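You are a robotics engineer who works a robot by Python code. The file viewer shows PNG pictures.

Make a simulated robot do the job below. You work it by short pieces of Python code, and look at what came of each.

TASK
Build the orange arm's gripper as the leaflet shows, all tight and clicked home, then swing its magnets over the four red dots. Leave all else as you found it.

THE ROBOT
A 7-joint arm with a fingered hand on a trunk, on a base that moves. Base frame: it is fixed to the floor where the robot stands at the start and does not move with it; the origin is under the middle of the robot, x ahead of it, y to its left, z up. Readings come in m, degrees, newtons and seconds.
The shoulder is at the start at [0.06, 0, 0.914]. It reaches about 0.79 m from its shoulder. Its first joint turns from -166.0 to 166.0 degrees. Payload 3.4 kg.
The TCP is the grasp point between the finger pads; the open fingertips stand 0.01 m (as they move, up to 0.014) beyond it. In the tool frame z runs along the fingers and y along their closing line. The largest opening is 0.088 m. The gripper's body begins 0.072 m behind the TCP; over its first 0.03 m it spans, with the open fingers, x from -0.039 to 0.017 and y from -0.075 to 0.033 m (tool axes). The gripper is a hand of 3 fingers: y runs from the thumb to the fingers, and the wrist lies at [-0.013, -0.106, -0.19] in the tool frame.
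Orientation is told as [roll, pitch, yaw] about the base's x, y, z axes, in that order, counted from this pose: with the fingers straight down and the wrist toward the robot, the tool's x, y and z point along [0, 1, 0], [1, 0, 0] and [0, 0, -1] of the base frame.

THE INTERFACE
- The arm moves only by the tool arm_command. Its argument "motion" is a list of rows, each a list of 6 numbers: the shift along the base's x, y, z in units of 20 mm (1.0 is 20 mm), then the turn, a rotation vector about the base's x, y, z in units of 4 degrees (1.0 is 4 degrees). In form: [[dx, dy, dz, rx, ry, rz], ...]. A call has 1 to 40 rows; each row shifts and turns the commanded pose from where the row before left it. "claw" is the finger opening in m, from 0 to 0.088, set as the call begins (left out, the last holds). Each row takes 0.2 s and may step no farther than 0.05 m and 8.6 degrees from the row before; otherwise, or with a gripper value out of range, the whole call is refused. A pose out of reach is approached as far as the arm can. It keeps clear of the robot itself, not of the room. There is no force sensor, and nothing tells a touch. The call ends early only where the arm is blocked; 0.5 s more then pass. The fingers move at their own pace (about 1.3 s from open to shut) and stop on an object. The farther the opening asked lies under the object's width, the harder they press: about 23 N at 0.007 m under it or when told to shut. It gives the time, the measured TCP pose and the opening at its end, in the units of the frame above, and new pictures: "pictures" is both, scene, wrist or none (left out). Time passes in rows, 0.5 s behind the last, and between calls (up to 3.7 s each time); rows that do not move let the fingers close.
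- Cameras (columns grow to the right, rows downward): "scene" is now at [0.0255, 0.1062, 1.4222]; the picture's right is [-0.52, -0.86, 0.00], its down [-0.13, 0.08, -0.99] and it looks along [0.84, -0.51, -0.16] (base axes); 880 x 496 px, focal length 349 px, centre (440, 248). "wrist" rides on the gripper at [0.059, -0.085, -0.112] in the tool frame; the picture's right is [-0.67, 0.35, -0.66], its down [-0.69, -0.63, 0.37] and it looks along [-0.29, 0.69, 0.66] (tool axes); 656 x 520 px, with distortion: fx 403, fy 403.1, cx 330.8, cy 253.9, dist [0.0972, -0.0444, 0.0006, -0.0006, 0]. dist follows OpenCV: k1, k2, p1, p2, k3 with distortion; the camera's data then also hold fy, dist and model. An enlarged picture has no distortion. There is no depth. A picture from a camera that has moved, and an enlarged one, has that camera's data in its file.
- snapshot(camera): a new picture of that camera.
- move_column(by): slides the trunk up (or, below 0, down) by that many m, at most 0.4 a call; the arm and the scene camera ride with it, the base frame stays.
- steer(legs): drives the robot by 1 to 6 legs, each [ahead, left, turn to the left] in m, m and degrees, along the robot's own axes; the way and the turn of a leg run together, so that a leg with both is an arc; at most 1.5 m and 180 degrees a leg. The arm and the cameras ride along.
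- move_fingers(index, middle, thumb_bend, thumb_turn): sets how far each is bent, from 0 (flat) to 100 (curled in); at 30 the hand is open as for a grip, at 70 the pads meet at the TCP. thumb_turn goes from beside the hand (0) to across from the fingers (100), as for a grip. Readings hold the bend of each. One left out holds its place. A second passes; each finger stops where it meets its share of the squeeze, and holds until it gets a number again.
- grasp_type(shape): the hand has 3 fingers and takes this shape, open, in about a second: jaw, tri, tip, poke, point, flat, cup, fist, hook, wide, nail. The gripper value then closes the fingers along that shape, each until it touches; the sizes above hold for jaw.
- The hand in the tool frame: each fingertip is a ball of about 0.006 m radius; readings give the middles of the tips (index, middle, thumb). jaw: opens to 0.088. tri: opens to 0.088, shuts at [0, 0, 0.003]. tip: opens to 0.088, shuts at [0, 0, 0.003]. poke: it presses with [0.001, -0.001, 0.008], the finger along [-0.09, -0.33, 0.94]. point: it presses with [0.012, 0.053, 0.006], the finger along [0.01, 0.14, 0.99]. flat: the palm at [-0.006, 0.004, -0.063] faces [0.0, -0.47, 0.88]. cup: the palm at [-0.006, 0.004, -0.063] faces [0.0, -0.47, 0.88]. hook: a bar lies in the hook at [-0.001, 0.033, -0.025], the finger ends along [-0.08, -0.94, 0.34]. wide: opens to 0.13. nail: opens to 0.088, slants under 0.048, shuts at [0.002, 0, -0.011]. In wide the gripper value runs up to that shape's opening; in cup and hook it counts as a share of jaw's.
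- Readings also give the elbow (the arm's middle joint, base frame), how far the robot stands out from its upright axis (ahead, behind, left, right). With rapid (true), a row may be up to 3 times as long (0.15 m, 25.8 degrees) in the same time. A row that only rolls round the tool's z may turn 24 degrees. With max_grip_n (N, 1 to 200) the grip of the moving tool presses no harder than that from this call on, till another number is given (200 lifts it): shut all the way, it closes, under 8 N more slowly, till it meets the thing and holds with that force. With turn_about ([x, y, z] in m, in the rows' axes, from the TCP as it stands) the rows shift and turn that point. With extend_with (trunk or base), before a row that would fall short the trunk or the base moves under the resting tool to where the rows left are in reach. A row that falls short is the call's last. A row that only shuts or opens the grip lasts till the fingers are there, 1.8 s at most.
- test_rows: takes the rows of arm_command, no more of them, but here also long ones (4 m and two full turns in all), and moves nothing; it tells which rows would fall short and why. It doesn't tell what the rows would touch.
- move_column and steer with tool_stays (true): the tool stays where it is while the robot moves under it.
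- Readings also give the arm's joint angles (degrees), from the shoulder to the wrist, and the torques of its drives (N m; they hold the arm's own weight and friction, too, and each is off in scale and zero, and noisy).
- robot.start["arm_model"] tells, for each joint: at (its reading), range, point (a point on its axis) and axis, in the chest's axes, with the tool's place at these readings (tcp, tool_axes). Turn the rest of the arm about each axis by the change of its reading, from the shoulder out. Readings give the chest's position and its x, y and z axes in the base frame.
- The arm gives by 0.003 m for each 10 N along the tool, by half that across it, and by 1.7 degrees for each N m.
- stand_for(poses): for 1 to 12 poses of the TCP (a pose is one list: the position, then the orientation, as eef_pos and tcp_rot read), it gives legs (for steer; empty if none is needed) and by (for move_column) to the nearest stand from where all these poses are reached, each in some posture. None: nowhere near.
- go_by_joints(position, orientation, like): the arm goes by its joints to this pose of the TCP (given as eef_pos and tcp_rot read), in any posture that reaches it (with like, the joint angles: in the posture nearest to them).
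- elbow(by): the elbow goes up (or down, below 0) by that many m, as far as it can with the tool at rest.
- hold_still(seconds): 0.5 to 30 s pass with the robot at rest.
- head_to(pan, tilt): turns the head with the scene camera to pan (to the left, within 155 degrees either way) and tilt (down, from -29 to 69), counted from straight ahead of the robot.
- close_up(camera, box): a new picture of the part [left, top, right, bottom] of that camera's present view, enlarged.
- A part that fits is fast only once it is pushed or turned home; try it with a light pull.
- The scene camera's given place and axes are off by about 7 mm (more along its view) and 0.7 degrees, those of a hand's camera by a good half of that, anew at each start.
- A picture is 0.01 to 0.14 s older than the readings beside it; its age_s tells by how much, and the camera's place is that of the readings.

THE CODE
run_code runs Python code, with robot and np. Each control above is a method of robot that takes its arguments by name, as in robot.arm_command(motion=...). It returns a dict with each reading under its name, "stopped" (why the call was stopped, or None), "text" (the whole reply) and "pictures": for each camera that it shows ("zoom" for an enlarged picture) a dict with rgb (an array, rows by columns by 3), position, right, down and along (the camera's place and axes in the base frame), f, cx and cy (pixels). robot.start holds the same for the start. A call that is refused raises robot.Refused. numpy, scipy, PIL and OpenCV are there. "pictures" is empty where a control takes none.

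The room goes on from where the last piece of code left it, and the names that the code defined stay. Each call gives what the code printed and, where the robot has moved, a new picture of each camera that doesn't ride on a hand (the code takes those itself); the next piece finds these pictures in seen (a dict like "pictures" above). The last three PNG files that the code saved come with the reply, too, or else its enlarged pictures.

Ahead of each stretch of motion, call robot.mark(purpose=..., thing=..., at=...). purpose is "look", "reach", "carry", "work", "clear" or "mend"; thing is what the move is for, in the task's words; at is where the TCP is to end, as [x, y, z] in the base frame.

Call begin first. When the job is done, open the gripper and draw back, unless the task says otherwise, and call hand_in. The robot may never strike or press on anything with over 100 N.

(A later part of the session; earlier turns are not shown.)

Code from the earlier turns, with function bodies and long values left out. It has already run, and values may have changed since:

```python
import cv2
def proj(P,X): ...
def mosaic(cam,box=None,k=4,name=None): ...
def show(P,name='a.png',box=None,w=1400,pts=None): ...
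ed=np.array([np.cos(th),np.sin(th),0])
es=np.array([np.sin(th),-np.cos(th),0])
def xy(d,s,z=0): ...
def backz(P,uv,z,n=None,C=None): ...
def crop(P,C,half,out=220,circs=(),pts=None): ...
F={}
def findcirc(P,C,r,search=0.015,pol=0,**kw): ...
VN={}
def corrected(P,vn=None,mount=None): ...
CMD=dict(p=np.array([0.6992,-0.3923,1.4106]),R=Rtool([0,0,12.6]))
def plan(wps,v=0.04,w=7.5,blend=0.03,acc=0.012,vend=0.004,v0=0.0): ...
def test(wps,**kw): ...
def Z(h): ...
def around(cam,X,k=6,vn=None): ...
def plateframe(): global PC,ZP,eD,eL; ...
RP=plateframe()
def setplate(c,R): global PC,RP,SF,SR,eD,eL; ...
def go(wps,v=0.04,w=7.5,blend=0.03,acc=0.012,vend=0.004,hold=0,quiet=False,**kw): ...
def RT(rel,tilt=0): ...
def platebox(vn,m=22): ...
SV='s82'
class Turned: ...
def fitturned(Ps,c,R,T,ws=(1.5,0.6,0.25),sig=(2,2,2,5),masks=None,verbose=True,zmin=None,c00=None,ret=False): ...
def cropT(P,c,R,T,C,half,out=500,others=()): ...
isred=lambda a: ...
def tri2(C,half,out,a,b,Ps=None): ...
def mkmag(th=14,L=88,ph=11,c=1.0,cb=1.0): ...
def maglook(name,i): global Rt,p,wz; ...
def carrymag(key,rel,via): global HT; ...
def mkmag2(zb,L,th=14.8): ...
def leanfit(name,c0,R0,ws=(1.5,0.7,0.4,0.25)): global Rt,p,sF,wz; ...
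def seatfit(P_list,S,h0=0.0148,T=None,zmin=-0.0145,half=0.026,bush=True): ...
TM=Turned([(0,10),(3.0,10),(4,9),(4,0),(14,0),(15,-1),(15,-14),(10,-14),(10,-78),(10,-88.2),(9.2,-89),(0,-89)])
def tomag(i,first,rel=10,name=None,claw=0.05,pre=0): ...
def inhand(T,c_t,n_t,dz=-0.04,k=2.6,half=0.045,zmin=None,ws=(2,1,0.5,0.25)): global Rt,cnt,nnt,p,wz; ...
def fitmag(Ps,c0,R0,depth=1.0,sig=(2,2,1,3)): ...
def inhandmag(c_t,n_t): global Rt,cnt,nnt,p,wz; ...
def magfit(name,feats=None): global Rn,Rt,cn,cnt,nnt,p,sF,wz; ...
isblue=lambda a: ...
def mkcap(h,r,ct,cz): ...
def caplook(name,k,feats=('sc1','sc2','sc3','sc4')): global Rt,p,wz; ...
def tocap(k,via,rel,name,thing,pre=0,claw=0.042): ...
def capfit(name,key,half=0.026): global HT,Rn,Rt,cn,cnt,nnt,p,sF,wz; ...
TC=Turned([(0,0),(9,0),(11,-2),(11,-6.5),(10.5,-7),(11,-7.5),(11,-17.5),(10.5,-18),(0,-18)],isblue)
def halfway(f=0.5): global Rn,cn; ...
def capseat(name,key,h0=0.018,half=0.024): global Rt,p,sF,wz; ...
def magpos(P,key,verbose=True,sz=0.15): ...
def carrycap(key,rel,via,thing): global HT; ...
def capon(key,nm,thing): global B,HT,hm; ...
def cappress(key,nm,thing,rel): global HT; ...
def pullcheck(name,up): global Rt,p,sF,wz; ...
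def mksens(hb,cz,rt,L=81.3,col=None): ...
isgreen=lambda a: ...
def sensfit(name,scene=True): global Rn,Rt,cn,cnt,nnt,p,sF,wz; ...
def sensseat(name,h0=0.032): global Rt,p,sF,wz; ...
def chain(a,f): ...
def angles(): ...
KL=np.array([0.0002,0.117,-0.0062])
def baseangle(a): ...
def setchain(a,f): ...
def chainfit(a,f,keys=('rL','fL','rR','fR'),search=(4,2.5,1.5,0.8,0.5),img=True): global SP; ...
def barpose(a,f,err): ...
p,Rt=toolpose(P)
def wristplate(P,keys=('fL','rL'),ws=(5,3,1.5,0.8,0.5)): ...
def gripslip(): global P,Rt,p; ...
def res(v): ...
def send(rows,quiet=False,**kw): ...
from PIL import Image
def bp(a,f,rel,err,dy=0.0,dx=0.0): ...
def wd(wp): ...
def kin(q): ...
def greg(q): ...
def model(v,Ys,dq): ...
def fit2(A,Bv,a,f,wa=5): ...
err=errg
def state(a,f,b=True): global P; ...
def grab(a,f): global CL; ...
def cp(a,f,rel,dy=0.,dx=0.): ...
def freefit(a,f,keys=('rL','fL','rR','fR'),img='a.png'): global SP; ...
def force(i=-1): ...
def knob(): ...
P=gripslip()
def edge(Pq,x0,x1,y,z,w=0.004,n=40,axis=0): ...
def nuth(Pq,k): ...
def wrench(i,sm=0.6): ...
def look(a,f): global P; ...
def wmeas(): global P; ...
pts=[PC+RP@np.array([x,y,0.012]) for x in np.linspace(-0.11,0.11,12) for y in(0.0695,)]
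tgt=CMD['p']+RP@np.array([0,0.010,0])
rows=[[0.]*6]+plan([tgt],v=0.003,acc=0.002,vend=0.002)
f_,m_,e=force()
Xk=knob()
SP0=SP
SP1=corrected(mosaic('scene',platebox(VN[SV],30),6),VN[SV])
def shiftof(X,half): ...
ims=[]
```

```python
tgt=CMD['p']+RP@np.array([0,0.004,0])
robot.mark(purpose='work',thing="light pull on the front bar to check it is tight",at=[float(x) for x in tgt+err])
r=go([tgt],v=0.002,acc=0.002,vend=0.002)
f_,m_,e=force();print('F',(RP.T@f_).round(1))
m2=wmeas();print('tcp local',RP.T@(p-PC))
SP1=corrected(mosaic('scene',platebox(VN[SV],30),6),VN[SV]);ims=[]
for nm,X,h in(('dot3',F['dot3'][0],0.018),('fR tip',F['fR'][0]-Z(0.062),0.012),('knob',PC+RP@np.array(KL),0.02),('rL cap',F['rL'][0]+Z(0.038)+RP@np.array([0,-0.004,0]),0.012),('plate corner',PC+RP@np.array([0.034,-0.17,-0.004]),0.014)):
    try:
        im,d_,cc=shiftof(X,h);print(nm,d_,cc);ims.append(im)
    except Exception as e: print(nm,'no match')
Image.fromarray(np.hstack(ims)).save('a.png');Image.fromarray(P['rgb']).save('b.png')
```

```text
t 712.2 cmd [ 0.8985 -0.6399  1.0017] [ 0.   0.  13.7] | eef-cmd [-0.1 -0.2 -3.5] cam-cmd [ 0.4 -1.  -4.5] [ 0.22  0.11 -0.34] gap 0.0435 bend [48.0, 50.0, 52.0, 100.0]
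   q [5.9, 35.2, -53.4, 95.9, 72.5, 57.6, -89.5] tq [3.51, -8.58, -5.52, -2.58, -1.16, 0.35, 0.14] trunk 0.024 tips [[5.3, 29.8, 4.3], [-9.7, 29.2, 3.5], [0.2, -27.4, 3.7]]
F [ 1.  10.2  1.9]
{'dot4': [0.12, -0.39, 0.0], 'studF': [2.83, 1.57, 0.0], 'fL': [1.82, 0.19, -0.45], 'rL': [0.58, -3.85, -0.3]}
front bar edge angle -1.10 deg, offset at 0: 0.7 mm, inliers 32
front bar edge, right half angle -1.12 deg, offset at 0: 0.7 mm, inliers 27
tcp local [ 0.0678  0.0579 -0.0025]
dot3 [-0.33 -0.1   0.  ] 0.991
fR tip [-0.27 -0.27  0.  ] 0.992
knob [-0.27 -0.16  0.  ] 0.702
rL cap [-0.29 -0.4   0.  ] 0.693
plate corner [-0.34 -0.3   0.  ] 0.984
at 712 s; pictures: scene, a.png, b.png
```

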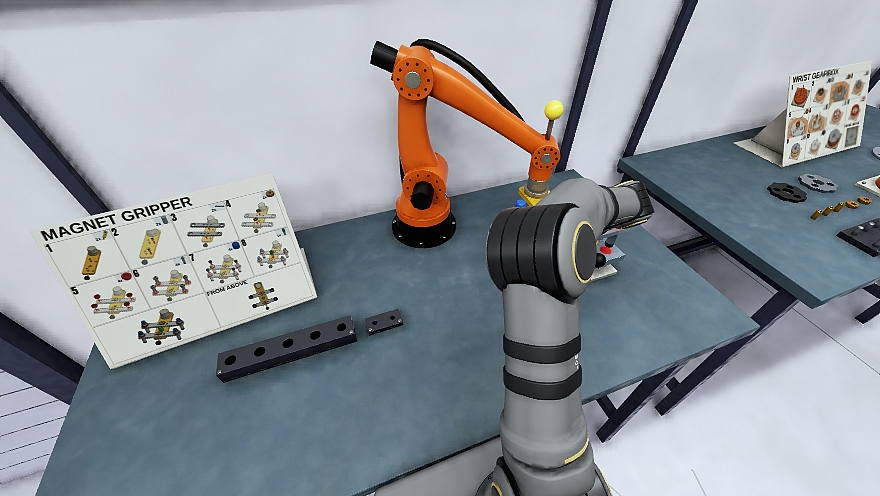

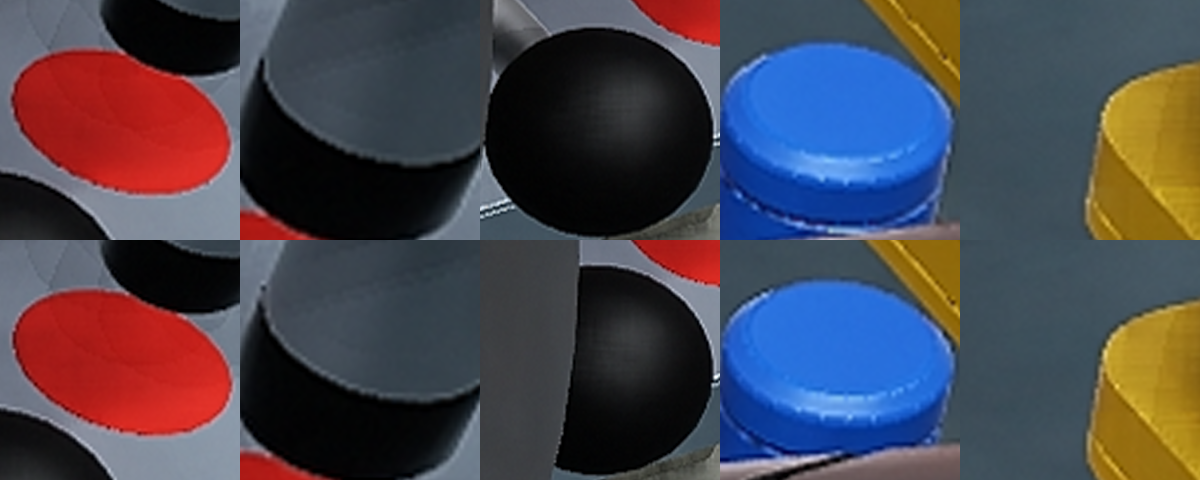

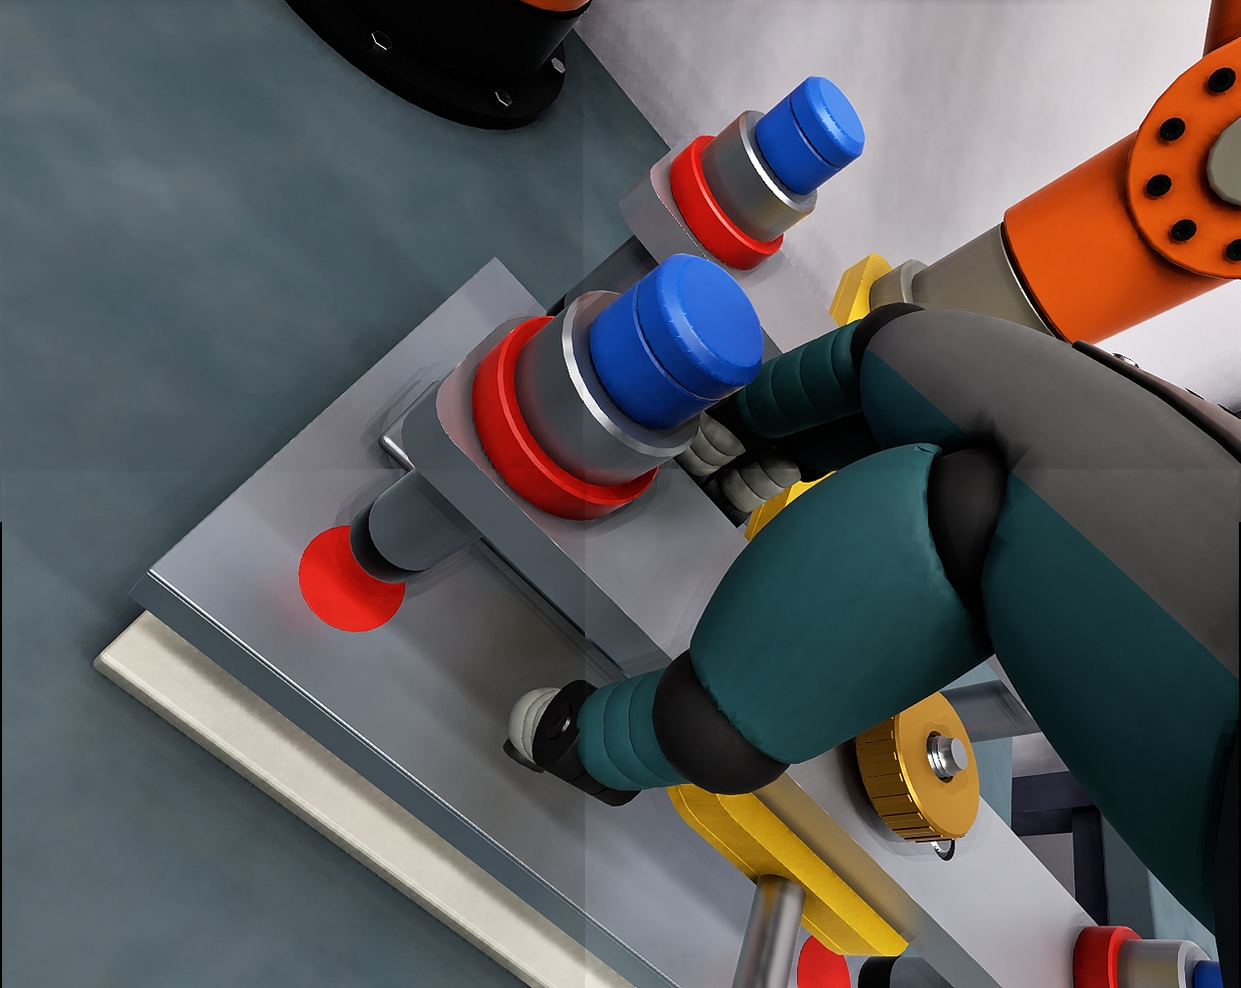

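```python
setchain(64.45,-0.8)
err=np.array([-0.0035,-0.0012,-0.0028])
def L(x,y,z): return PC+RP@np.array([x,y,0])+Z(z-PC[2])
R0=RT(-0.5)
print(RP.T@(CMD['p']+err-PC))
w1=[(L(0.064,0.050,0.999)-err,CMD['R'])]
w2=[(L(0.062,0.049,1.036)-err,R0),(L(0.062,-0.046,1.036)-err,R0),(L(0.062,-0.046,1.028)-err,R0)]
test(w1+w2,v=0.015,acc=0.004,blend=0.006)
robot.mark(purpose='clear',thing="gripper's front bar",at=[float(x) for x in w1[0][0]+err])
r=go(w1,v=0.005,acc=0.004,claw=0.056)
robot.mark(purpose='mend',thing="rear bar, turned off square",at=[float(x) for x in w2[-1][0]+err])
r=go(w2,v=0.018,acc=0.005,blend=0.008)
P=gripslip();print('tcp local',RP.T@(p-PC));A,Bv=wristplate(P,keys=('rL',))
Image.fromarray(P['rgb']).save('a.png')
```

```text
[ 0.0671  0.0619 -0.0007]
13 every row is in reach
fingertips at the last pose, as now bent (base frame): [[1.029, -0.613, 1.024], [1.03, -0.627, 1.025], [0.974, -0.63, 1.025]]
t 713.4 cmd [ 0.9109 -0.6405  1.0018] [ 0.   0.  13.7] | eef-cmd [-4.1 -1.9 -2.8] cam-cmd [-5.2 -2.5 -2.3] [ 0.12  0.06 -0.28] gap 0.0561 bend [46.0, 45.0, 44.0, 99.0]
   q [6.9, 37.0, -52.5, 93.1, 72.8, 58.0, -88.1] tq [0.56, -9.71, -3.18, -4.32, 0.43, -0.13, 0.2] trunk 0.024 tips [[5.0, 33.0, 3.5], [-9.7, 34.7, 3.3], [0.6, -35.0, 3.5]]
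t 716.1 cmd [ 1.0052 -0.6227  1.0308] [ 0.   0.  12.2] | eef-cmd [-3.7 -1.6 -3.4] cam-cmd [-3.5 -2.  -3.5] [ 0.07  0.04 -0.01] gap 0.0566 bend [44.0, 45.0, 44.0, 99.0]
   q [11.0, 50.4, -50.6, 64.6, 71.5, 62.1, -67.1] tq [0.34, -12.47, -3.12, -4.35, 0.41, -0.28, 0.13] trunk 0.024 tips [[5.3, 34.0, 3.0], [-9.7, 34.7, 3.3], [0.6, -35.0, 3.5]]
tcp local [ 0.0612 -0.0458  0.0277]
rL [ 3.7  0.5 -0.2] 117
at 716 s; pictures: scene, a.png
```

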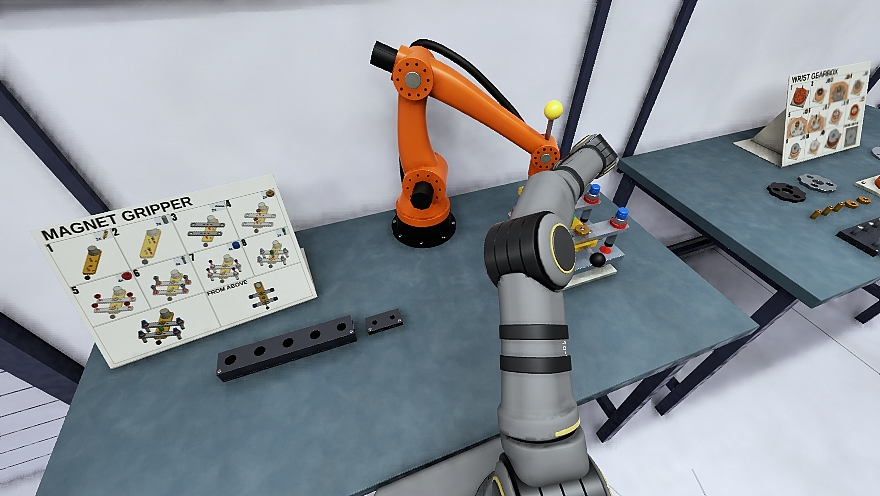

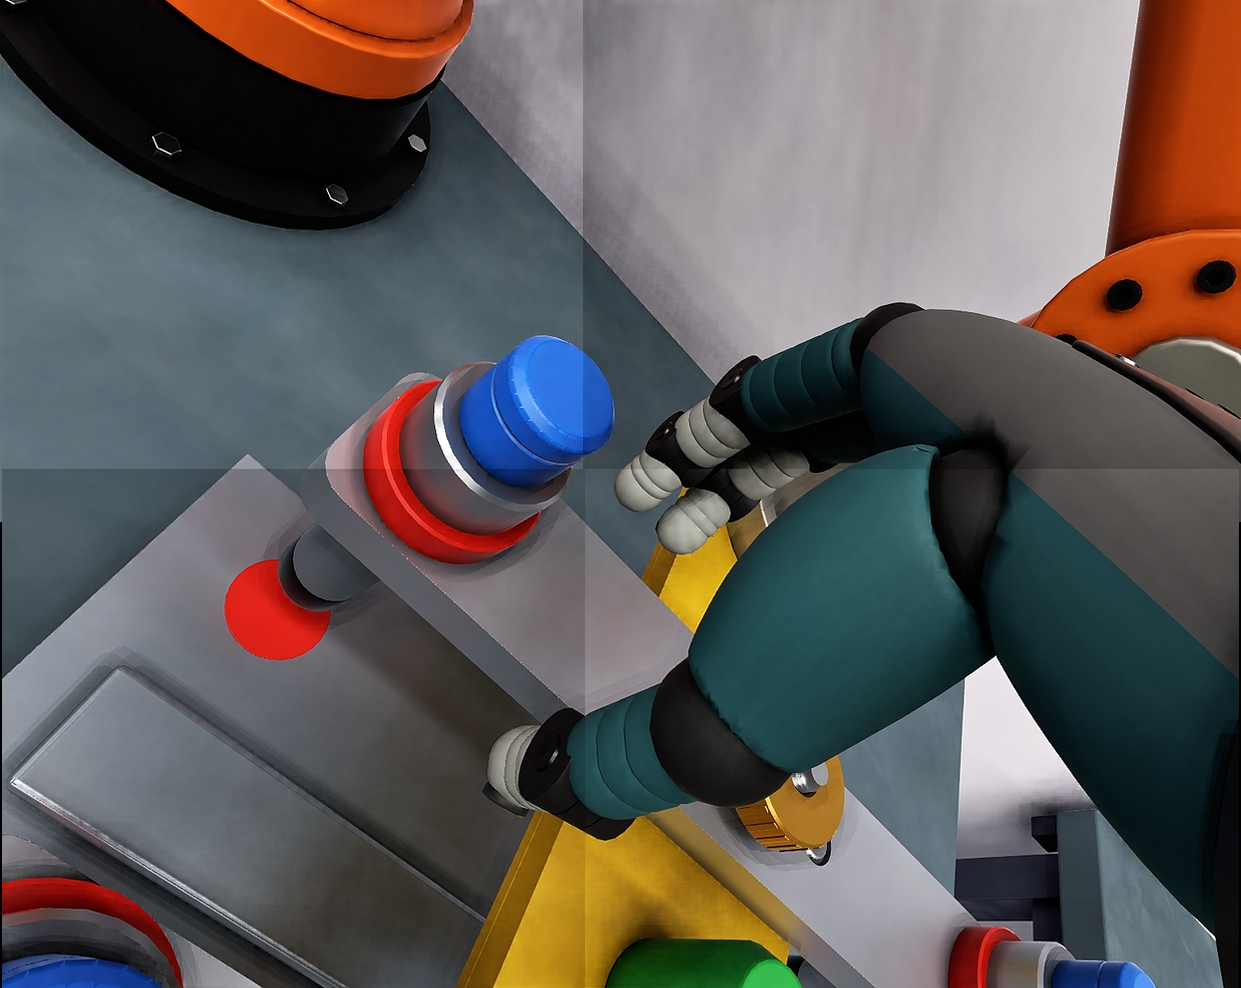

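```python
def bars(img=None):
    global SP1
    SP1=corrected(mosaic('scene',[570,170,645,275],6),VN[SV]);o={}
    o3=findcirc(SP1,F['dot3'][0],0.014,0.004,rtol=0.05);sh=o3['C']-F['dot3'][0];print('dot3',(RP.T@sh*1e3).round(2),round(o3['inl'],2))
    for k,dk in(('rR','dot2'),('fR','dot3')):
        c0=F[k][0]+Z(0.0412)+RP@np.array([0,0.002 if k=='rR' else 0,0]);c_,R_,E=fitturned([SP1],c0,np.eye(3),TC,ws=(5,3,1.5,0.8,0.5),sig=(6,6,0.1,0.1),verbose=False,ret=True)
        print(k,'from nominal',(RP.T@(c_-F[k][0])*1e3).round(2)[:2],'from its dot',(RP.T@(c_-sh-F[dk][0])*1e3).round(2)[:2],len(E[0][1]));o[k]=c_
    if img: Image.fromarray(SP1['rgb']).save(img)
    return o
b0=bars()
err=p-CMD['p'];print(err)
w=[(L(0.063,-0.047,1.000)-err,R0),(L(0.063,-0.0355,1.000)-err,R0)]
robot.mark(purpose='mend',thing="square the rear bar with a light pull",at=[float(x) for x in w[-1][0]+err])
r=go(w,v=0.007,acc=0.003,blend=0.002,vend=0.002)
f_,m_,e=force();print('F',(RP.T@f_).round(1))
P=gripslip();print('tcp local',RP.T@(p-PC));A,Bv=wristplate(P,keys=('rL',))
b1=bars('b.png');Image.fromarray(P['rgb']).save('a.png')
```

```text
dot3 [0.06 0.14 0.  ] 0.95
rR from nominal [0.14 3.37] from its dot [0.74 4.98] 135
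fR from nominal [0.73 0.75] from its dot [2.05 2.87] 131
[-0.0035 -0.002  -0.0035]
t 718.3 cmd [ 0.9948 -0.6231  1.0035] [ 0.   0.  12.2] | eef-cmd [-2.9  0.3 -3.8] cam-cmd [-1.4  0.4 -3.4] [ 0.05 -0.05 -0.05] gap 0.0591 bend [42.0, 42.0, 44.0, 99.0]
   q [10.0, 49.4, -48.7, 71.3, 72.9, 58.3, -72.3] tq [1.53, -11.7, -4.3, -3.82, -0.34, 0.46, 0.19] trunk 0.024 tips [[4.8, 37.1, 3.6], [-9.2, 35.6, 4.1], [0.6, -35.0, 3.5]]
F [1.6 5.5 1.5]
tcp local [ 0.0649 -0.0381  0.0005]
rL [ 4.7  1.6 -0.1] 104
dot3 [-0.02  0.16  0.  ] 0.95
rR from nominal [0.52 3.53] from its dot [1.2  5.12] 23
fR from nominal [0.6  0.69] from its dot [2.   2.79] 130
at 718 s; pictures: scene, b.png, a.png
```

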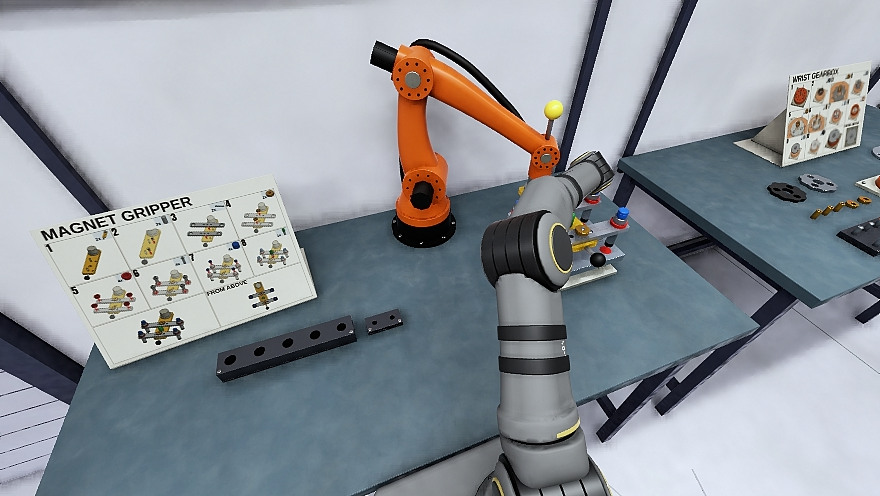

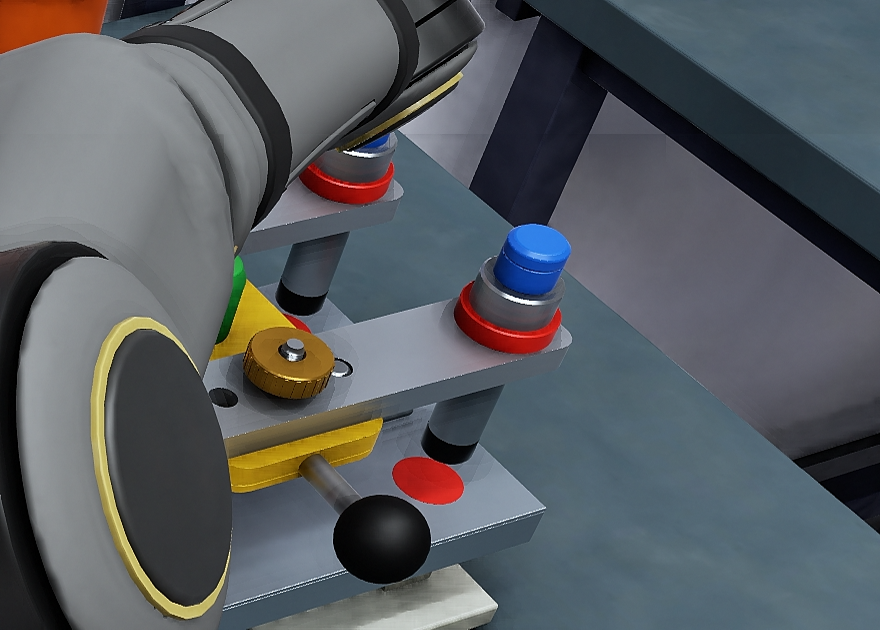

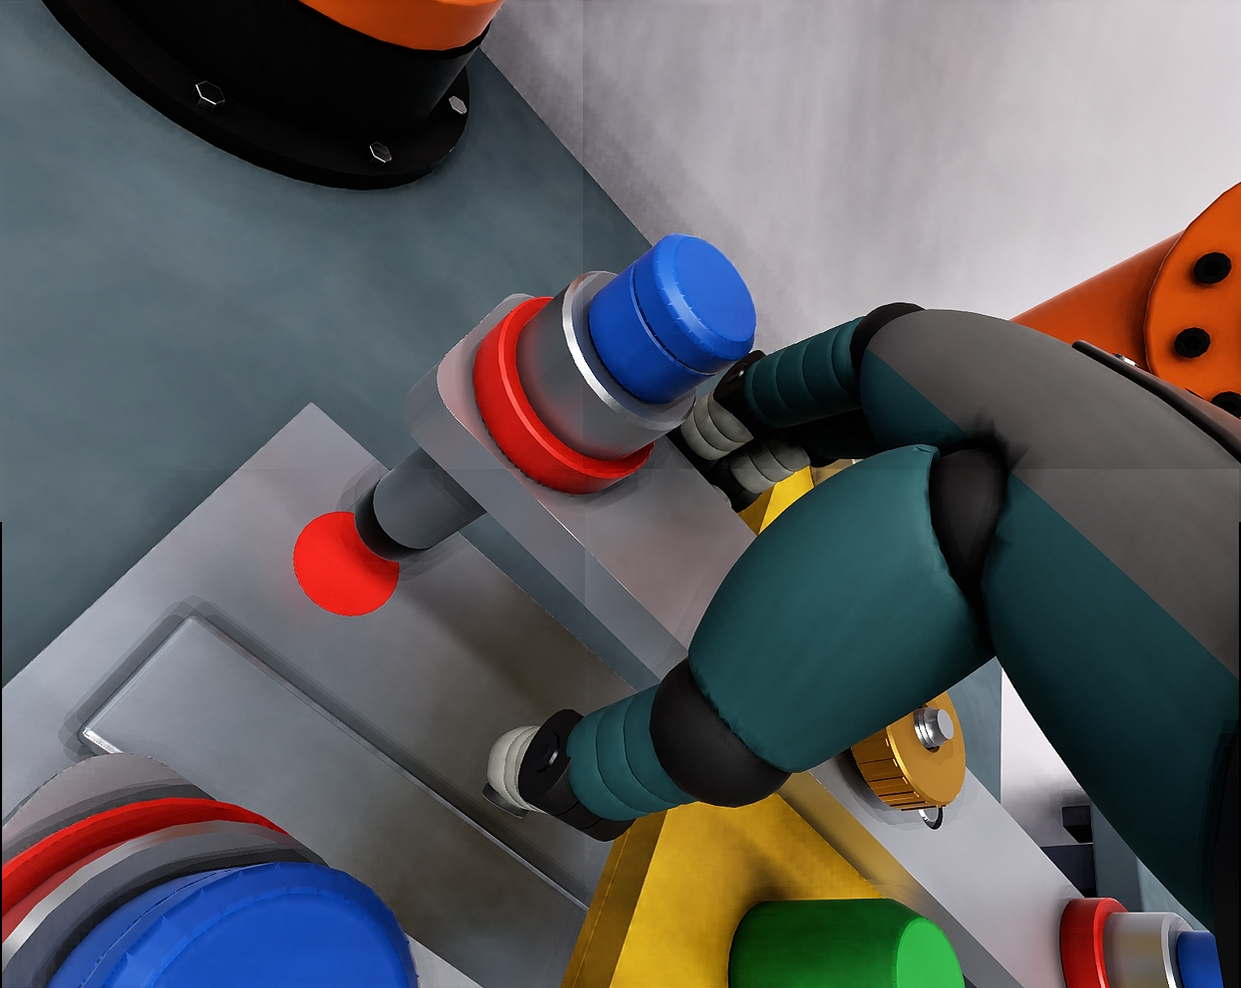

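```python
SP0=SP1
def cmp():
    global SP1
    SP1=corrected(mosaic('scene',[570,170,645,275],6),VN[SV]);ims=[]
    for nm,X,h in(('dot3',F['dot3'][0],0.018),('fR tip',F['fR'][0]-Z(0.062),0.012),('rR tip',F['rR'][0]-Z(0.060)+RP@np.array([0,0.003,0]),0.014),('knob',PC+RP@np.array(KL),0.018)):
        try:
            im,d_,cc=shiftof(X,h);print(nm,d_,cc);ims.append(im)
        except Exception as e: print(nm,'no match')
    Image.fromarray(np.hstack(ims)).save('a.png')
tgt=CMD['p']+RP@np.array([0,0.0035,0])
r=go([tgt],v=0.002,acc=0.002,vend=0.002)
f_,m_,e=force();print('F',(RP.T@f_).round(1))
cmp()
```

```text
t 719.3 cmd [ 0.9914 -0.6238  1.0035] [ 0.   0.  12.2] | eef-cmd [ 1.1 -0.2 -4.5] cam-cmd [-0.3  0.7 -3.2] [ 0.1  -0.02 -0.12] gap 0.0582 bend [42.0, 43.0, 44.0, 99.0]
   q [8.9, 50.0, -50.8, 72.0, 74.8, 59.0, -73.1] tq [3.49, -10.96, -5.45, -2.01, -1.35, 0.97, 0.11] trunk 0.024 tips [[4.8, 37.1, 3.6], [-8.4, 35.5, 3.4], [0.6, -35.0, 3.5]]
F [ 1.9 11.9  1.4]
dot3 [0.13 0.17 0.  ] 0.994
fR tip [0.04 0.16 0.  ] 0.993
rR tip [0.1  0.21 0.  ] 0.99
knob [0.01 0.06 0.  ] 0.985
at 719 s; pictures: scene, a.png
```

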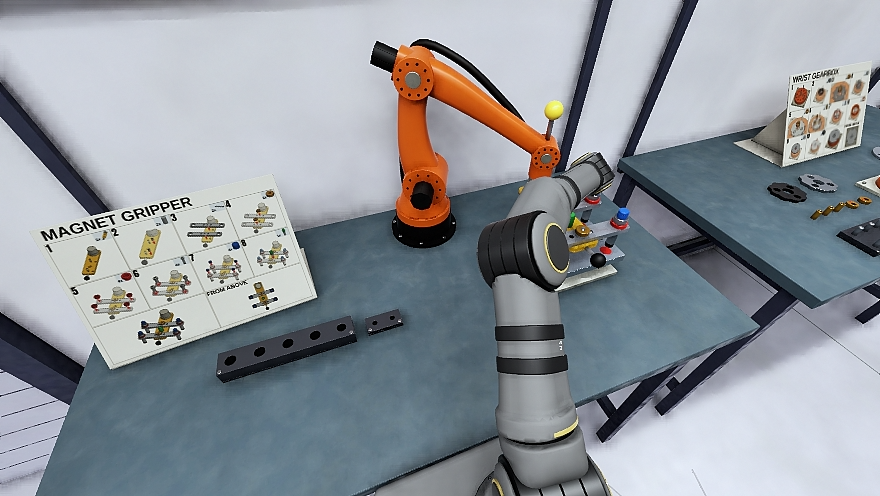

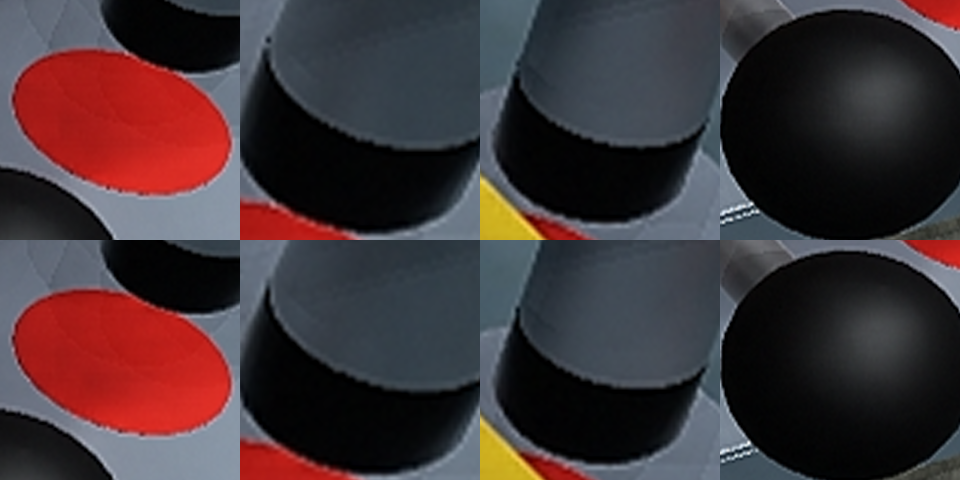

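```python
err=np.array([-0.0035,-0.0015,-0.003])
w=[(L(0.063,-0.046,1.001)-err,R0),(L(0.061,-0.046,1.040)-err,R0),(L(0.061,-0.020,1.078)-err,R0),(L(0.085,0.09,1.095)-err,R0)]
robot.mark(purpose='clear',thing="orange arm's gripper",at=[float(x) for x in w[-1][0]+err])
r=go(w,v=0.022,acc=0.005,blend=0.006)
P=gripslip();Image.fromarray(P['rgb']).save('a.png')
b2=bars('b.png')
```

```text
t 722.5 cmd [ 0.8674 -0.6279  1.098 ] [ 0.   0.  12.2] | eef-cmd [-5.4 -2.8 -3. ] cam-cmd [-5.3 -2.3 -3.4] [ 0.05 -0.13 -0.06] gap 0.0568 bend [45.0, 45.0, 44.0, 99.0]
   q [-5.9, 20.4, -64.9, 96.5, 56.4, 61.7, -76.3] tq [0.84, -6.09, -2.31, -5.39, 0.3, -0.06, 0.24] trunk 0.024 tips [[5.1, 33.4, 4.0], [-9.6, 33.7, 3.7], [0.6, -35.0, 3.5]]
dot3 [7.33 3.27 0.  ] 0.15
rR from nominal [-0.  2.] from its dot [-6.66  0.48] 0
fR from nominal [0. 0.] from its dot [-5.95 -1.01] 0
at 722 s; pictures: scene, a.png, b.png
```

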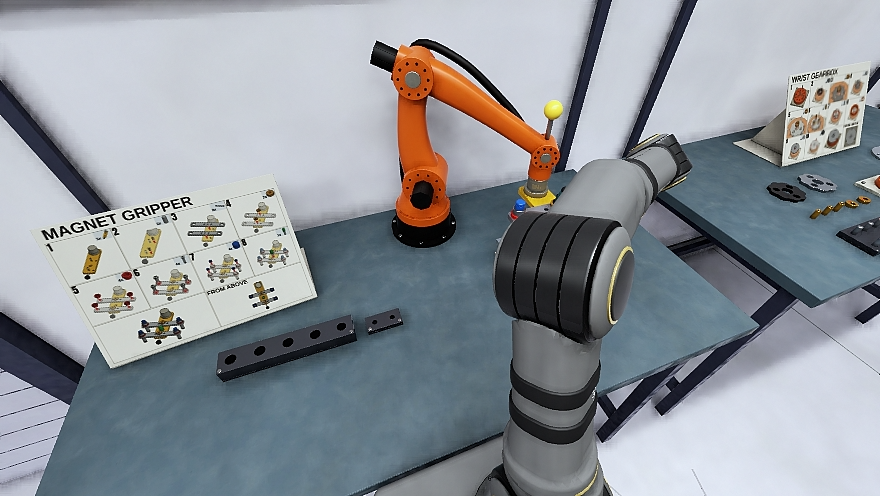

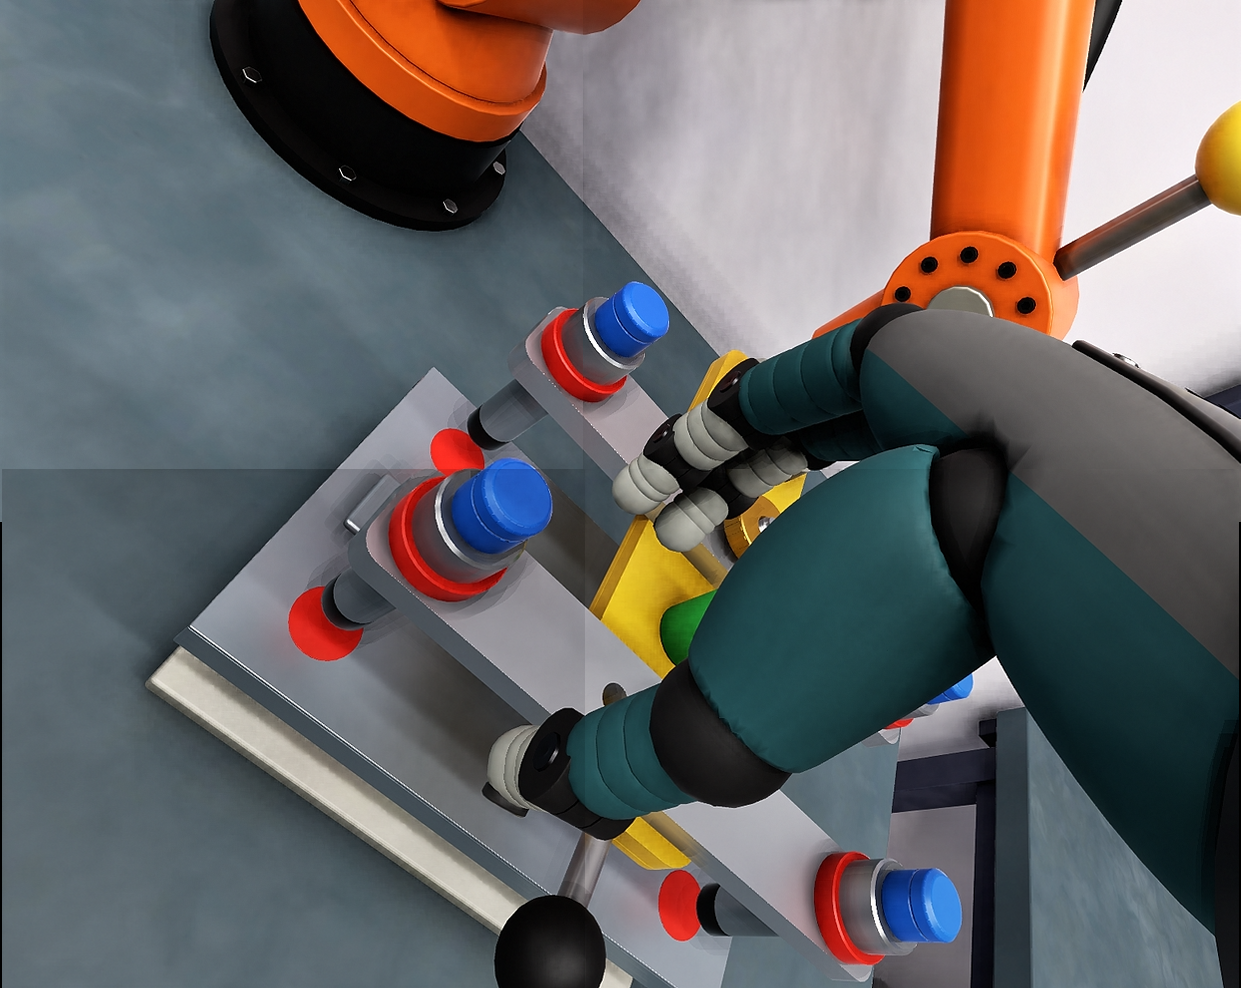

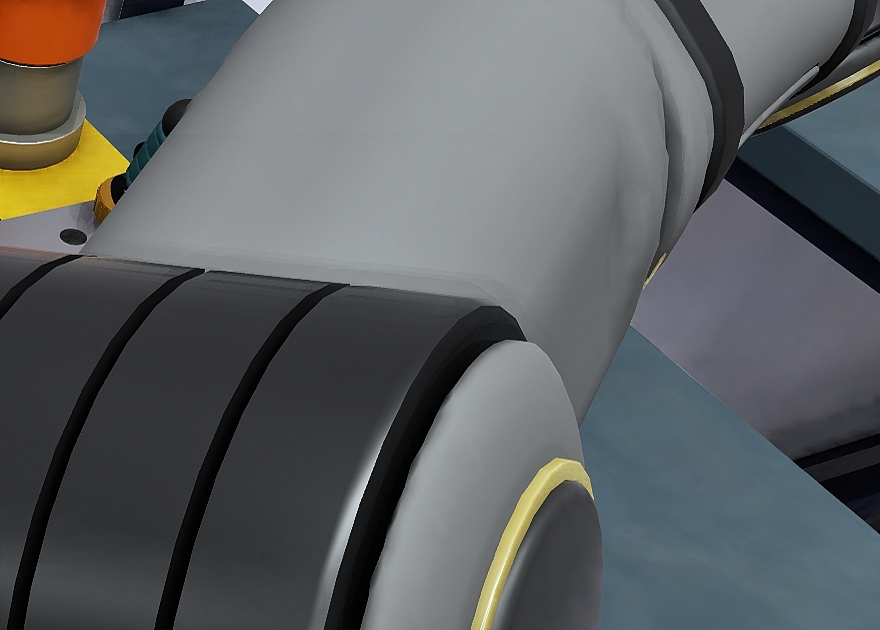

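```python
PW=P
for k,dk in(('rL','dot1'),('fL','dot4'),('fR','dot3')):
    o=findcirc(PW,F[dk][0],0.014,0.005,rtol=0.05)
    c0=F[k][0]+Z(0.0412);c_,R_,E=fitturned([PW],c0,np.eye(3),TC,ws=(5,3,1.5,0.8,0.5),sig=(6,6,0.1,0.1),verbose=False,ret=True)
    print(k,'cap from its dot',(RP.T@(c_-o['C'])*1e3).round(1)[:2],len(E[0][1]),round(o['inl'],2),'dot off',(RP.T@(o['C']-F[dk][0])*1e3).round(1)[:2])
w=[(xy(0.19,0.84,1.13)-err,RT(3)),(xy(0.16,0.62,1.12)-err,RT(5))]
print([round(wd(x),3) for x in w]);test(w,v=0.035)
robot.mark(purpose='clear',thing="orange arm's gripper",at=[float(x) for x in w[-1][0]+err])
r=go(w,v=0.035,acc=0.008,blend=0.05,claw=0.07)
SP=corrected(mosaic('scene',[480,90,650,300],6),VN[SV]);Image.fromarray(SP['rgb']).save('a.png')
```

```text
rL cap from its dot [ 0.9 -3.2] 133 0.69 dot off [0.3 0.8]
fL cap from its dot [ 2.  -0.1] 123 0.74 dot off [0.2 0.8]
fR cap from its dot [2.2 3.2] 134 0.84 dot off [0.4 0.8]
[np.float64(0.348), np.float64(0.288)]
14 every row is in reach
fingertips at the last pose, as now bent (base frame): [[0.734, -0.285, 1.116], [0.739, -0.298, 1.117], [0.67, -0.31, 1.117]]
t 725.8 cmd [ 0.7084 -0.2982  1.123 ] [ 0.   0.  17.7] | eef-cmd [-3.8 -2.4 -3.6] cam-cmd [-5.1 -0.8 -3.4] [ 0.04 -0.14 -0.35] gap 0.0711 bend [38.0, 39.0, 38.0, 98.0]
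   q [-7.7, -36.2, 7.0, 135.0, -2.6, 44.4, 11.2] tq [0.51, -0.11, -0.54, -5.88, 0.03, -0.58, 0.2] trunk 0.024 tips [[4.7, 41.7, 3.8], [-9.3, 40.7, 3.4], [0.2, -42.2, 3.0]]
at 726 s; pictures: scene, a.png
```

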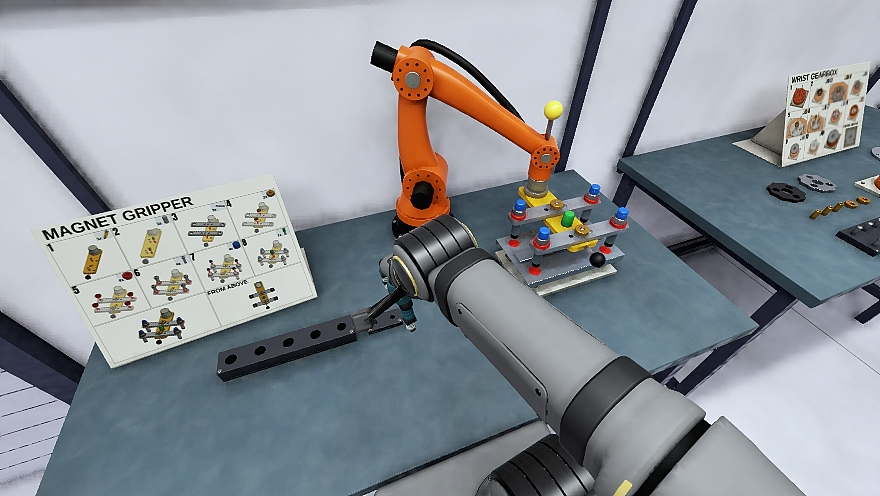

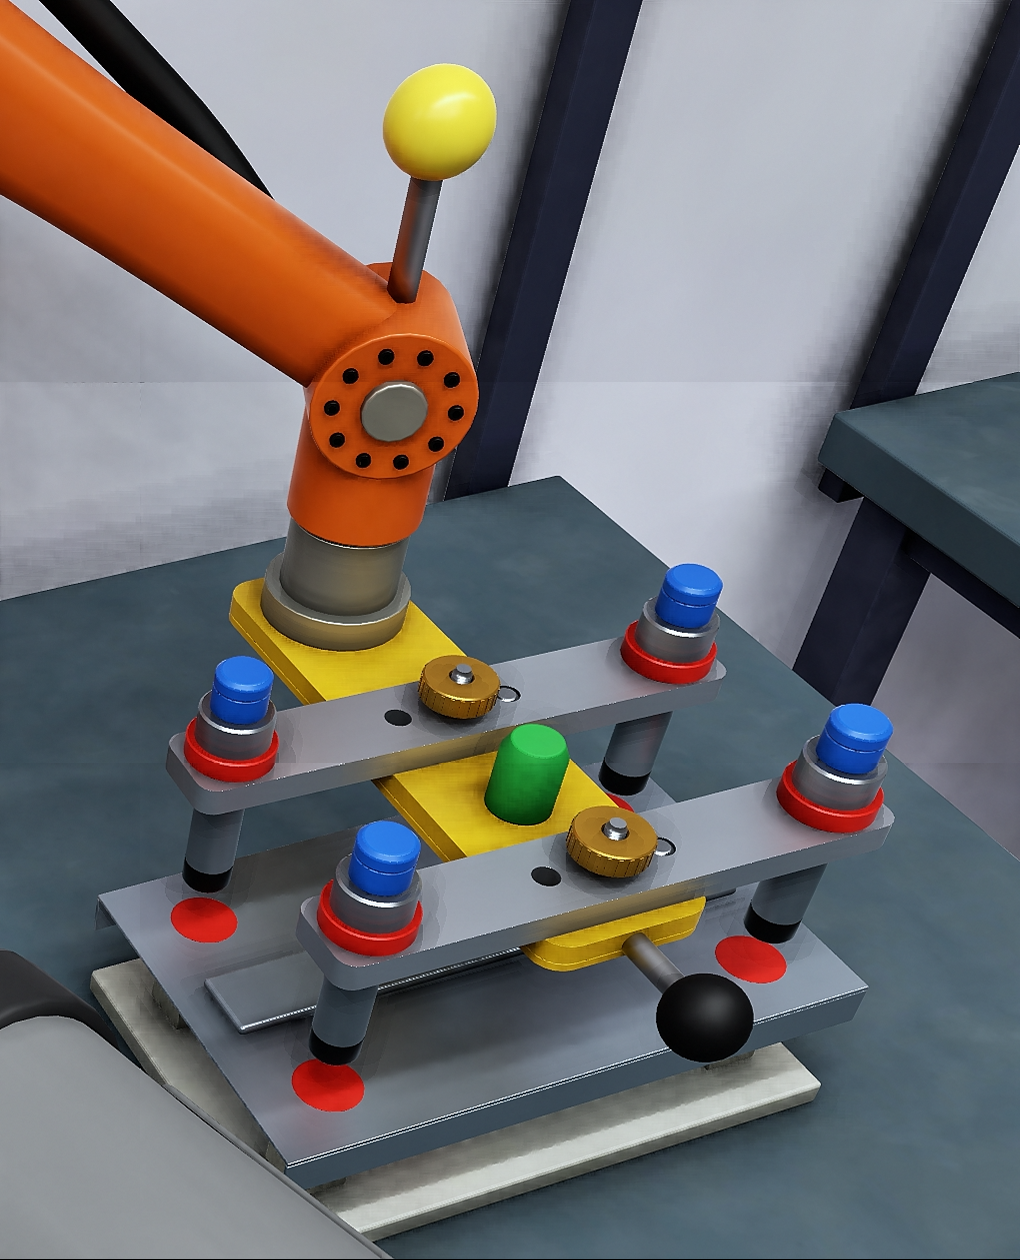

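```python
sh=np.mean([findcirc(SP,F[k][0],0.014,0.004,rtol=0.05)['C']-F[k][0] for k in('dot1','dot3','dot4')],0);print('dots shift',(sh*1e3).round(2))
ims=[]
for k,dk in(('rL','dot1'),('rR','dot2'),('fR','dot3'),('fL','dot4')):
    c0=F[k][0]+Z(0.0412);c_,R_,E=fitturned([SP],c0,np.eye(3),TC,ws=(5,3,1.5,0.8,0.5),sig=(6,6,0.1,0.1),verbose=False,ret=True)
    m,Rm=fitturned([SP],c_-Z(0.0182),np.eye(3),TM,ws=(1.0,0.5,0.3),sig=(1,1,0.05,2),verbose=False,zmin=None)
    tip=m+Rm@Z(-0.089);c2,_=fitturned([SP],m+Rm@Z(0.0182),Rm,TC,ws=(1.5,0.8,0.4),sig=(0.15,0.15,3,0.1),verbose=False)
    print(k,'cap from dot',(RP.T@(c_-sh-F[dk][0])*1e3).round(1)[:2],'tip from dot',(RP.T@(tip-sh-F[dk][0])*1e3).round(1),'cap over head',round((c2-m)[2]*1e3,1))
    ims.append(crop(SP,c_-Z(0.02),0.034,350))
for k in('studR','studF'): nuth(SP,k)
ims2=[crop(SP,F[k][0]-Z(0.012),0.034,350) for k in('studR','studF')]+[crop(SP,F['pS'][0]+Z(0.015),0.034,350),crop(SP,PC+RP@np.array(KL),0.034,350)]
Image.fromarray(np.vstack([np.hstack(ims),np.hstack(ims2)])).save('a.png')
TSg=Turned([(0,0),(10.1,0),(13,-7),(13,-31),(12.5,-31.5),(0,-31.5)],isgreen)
st=[findcirc(SP,F[k][0],0.003,0.003,rtol=0.15)['C'] for k in('studR','studF')];mid=np.mean(st,0)
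c_,R_=fitturned([SP],np.r_[mid[:2],ZP+0.0314],np.eye(3),TSg,ws=(2,1,0.5),sig=(0.2,0.2,3,0.1),verbose=False);print('sensor top over plate',round((c_[2]-ZP)*1e3,1))
Image.fromarray(robot.start['pictures']['scene']['rgb']).save('b.png')
Image.fromarray(robot.snapshot(camera='wrist')['pictures']['wrist']['rgb']).save('c.png')
```

```text
dots shift [-0.13  0.06  0.  ]
rL cap from dot [ 0.7 -3.2] tip from dot [ 0.7 -3.  21.8] cap over head 18.3
rR cap from dot [1.  5.3] tip from dot [ 1.2  5.3 21.8] cap over head 18.1
fR cap from dot [2.1 3.1] tip from dot [ 2.5  3.3 21.8] cap over head 18.3
fL cap from dot [ 1.7 -0.4] tip from dot [ 1.6 -0.4 21.8] cap over head 18.1
studR stud [0.31 1.11 0.  ] 2.91 0.91
  hole (26.96, 0.04, 4.99, 0.78) rim 26.34 15.04 0.8 stud top 31.0
studF stud [0.14 1.11 0.  ] 2.95 1.0
  hole (26.95, 0.01, 4.98, 0.77) rim 26.33 15.01 0.77 stud top 31.0
sensor top over plate 31.3
at 726 s; pictures: a.png, b.png, c.png
```

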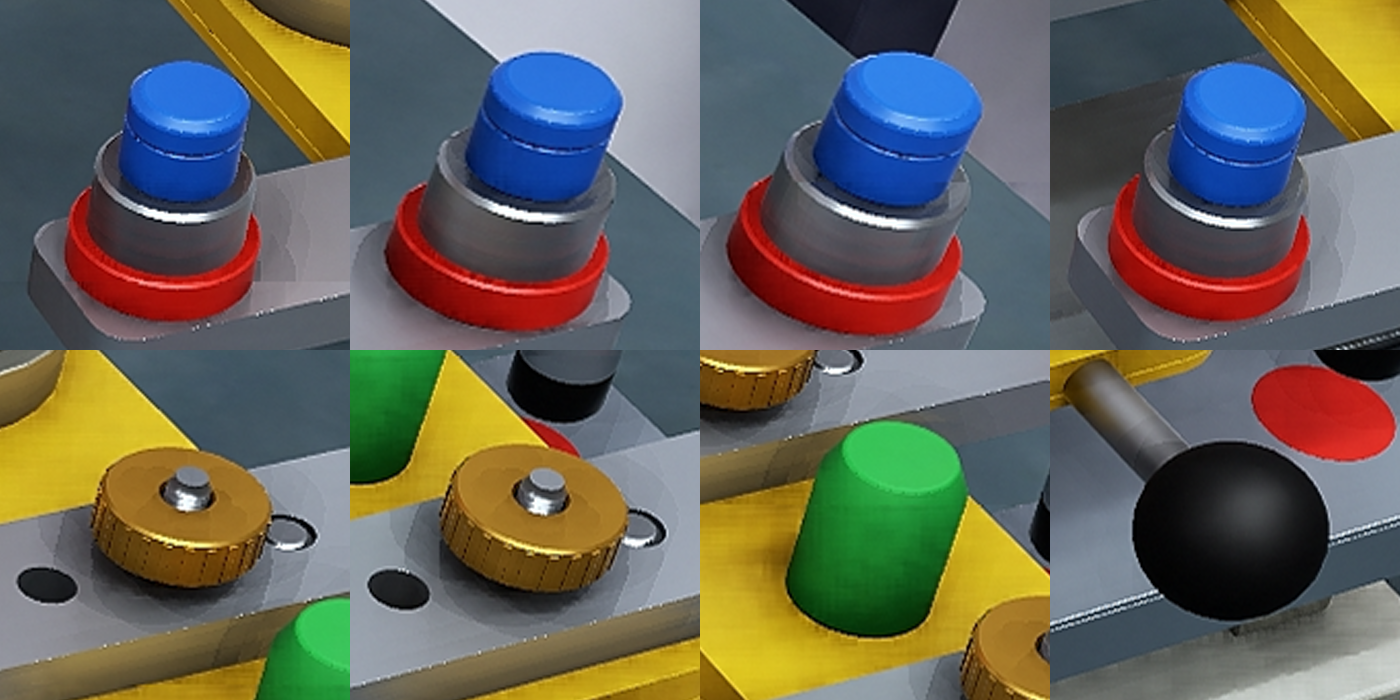

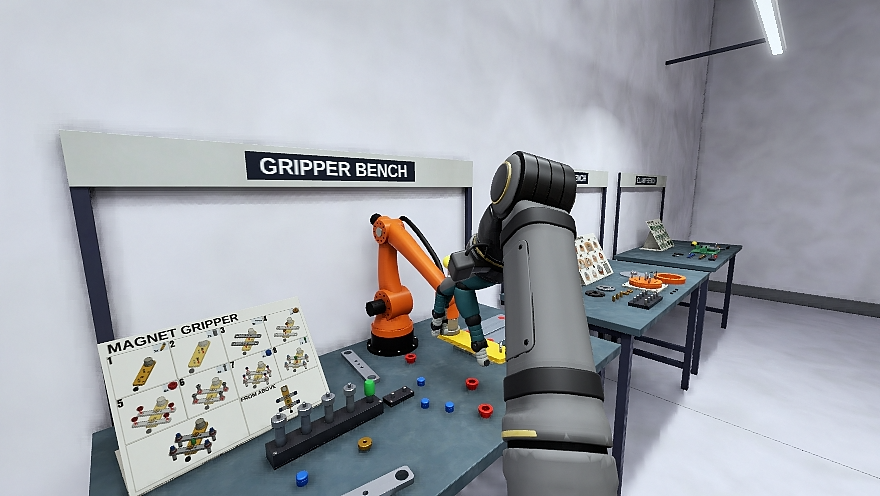

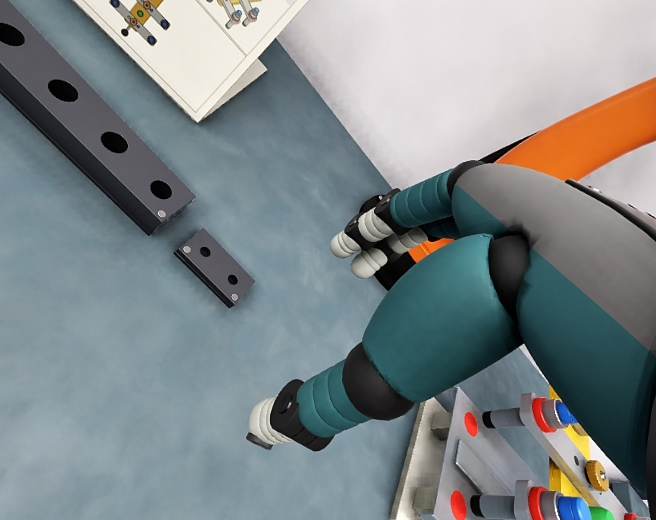

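Request:
hand_in()

```text
Handed in.
```

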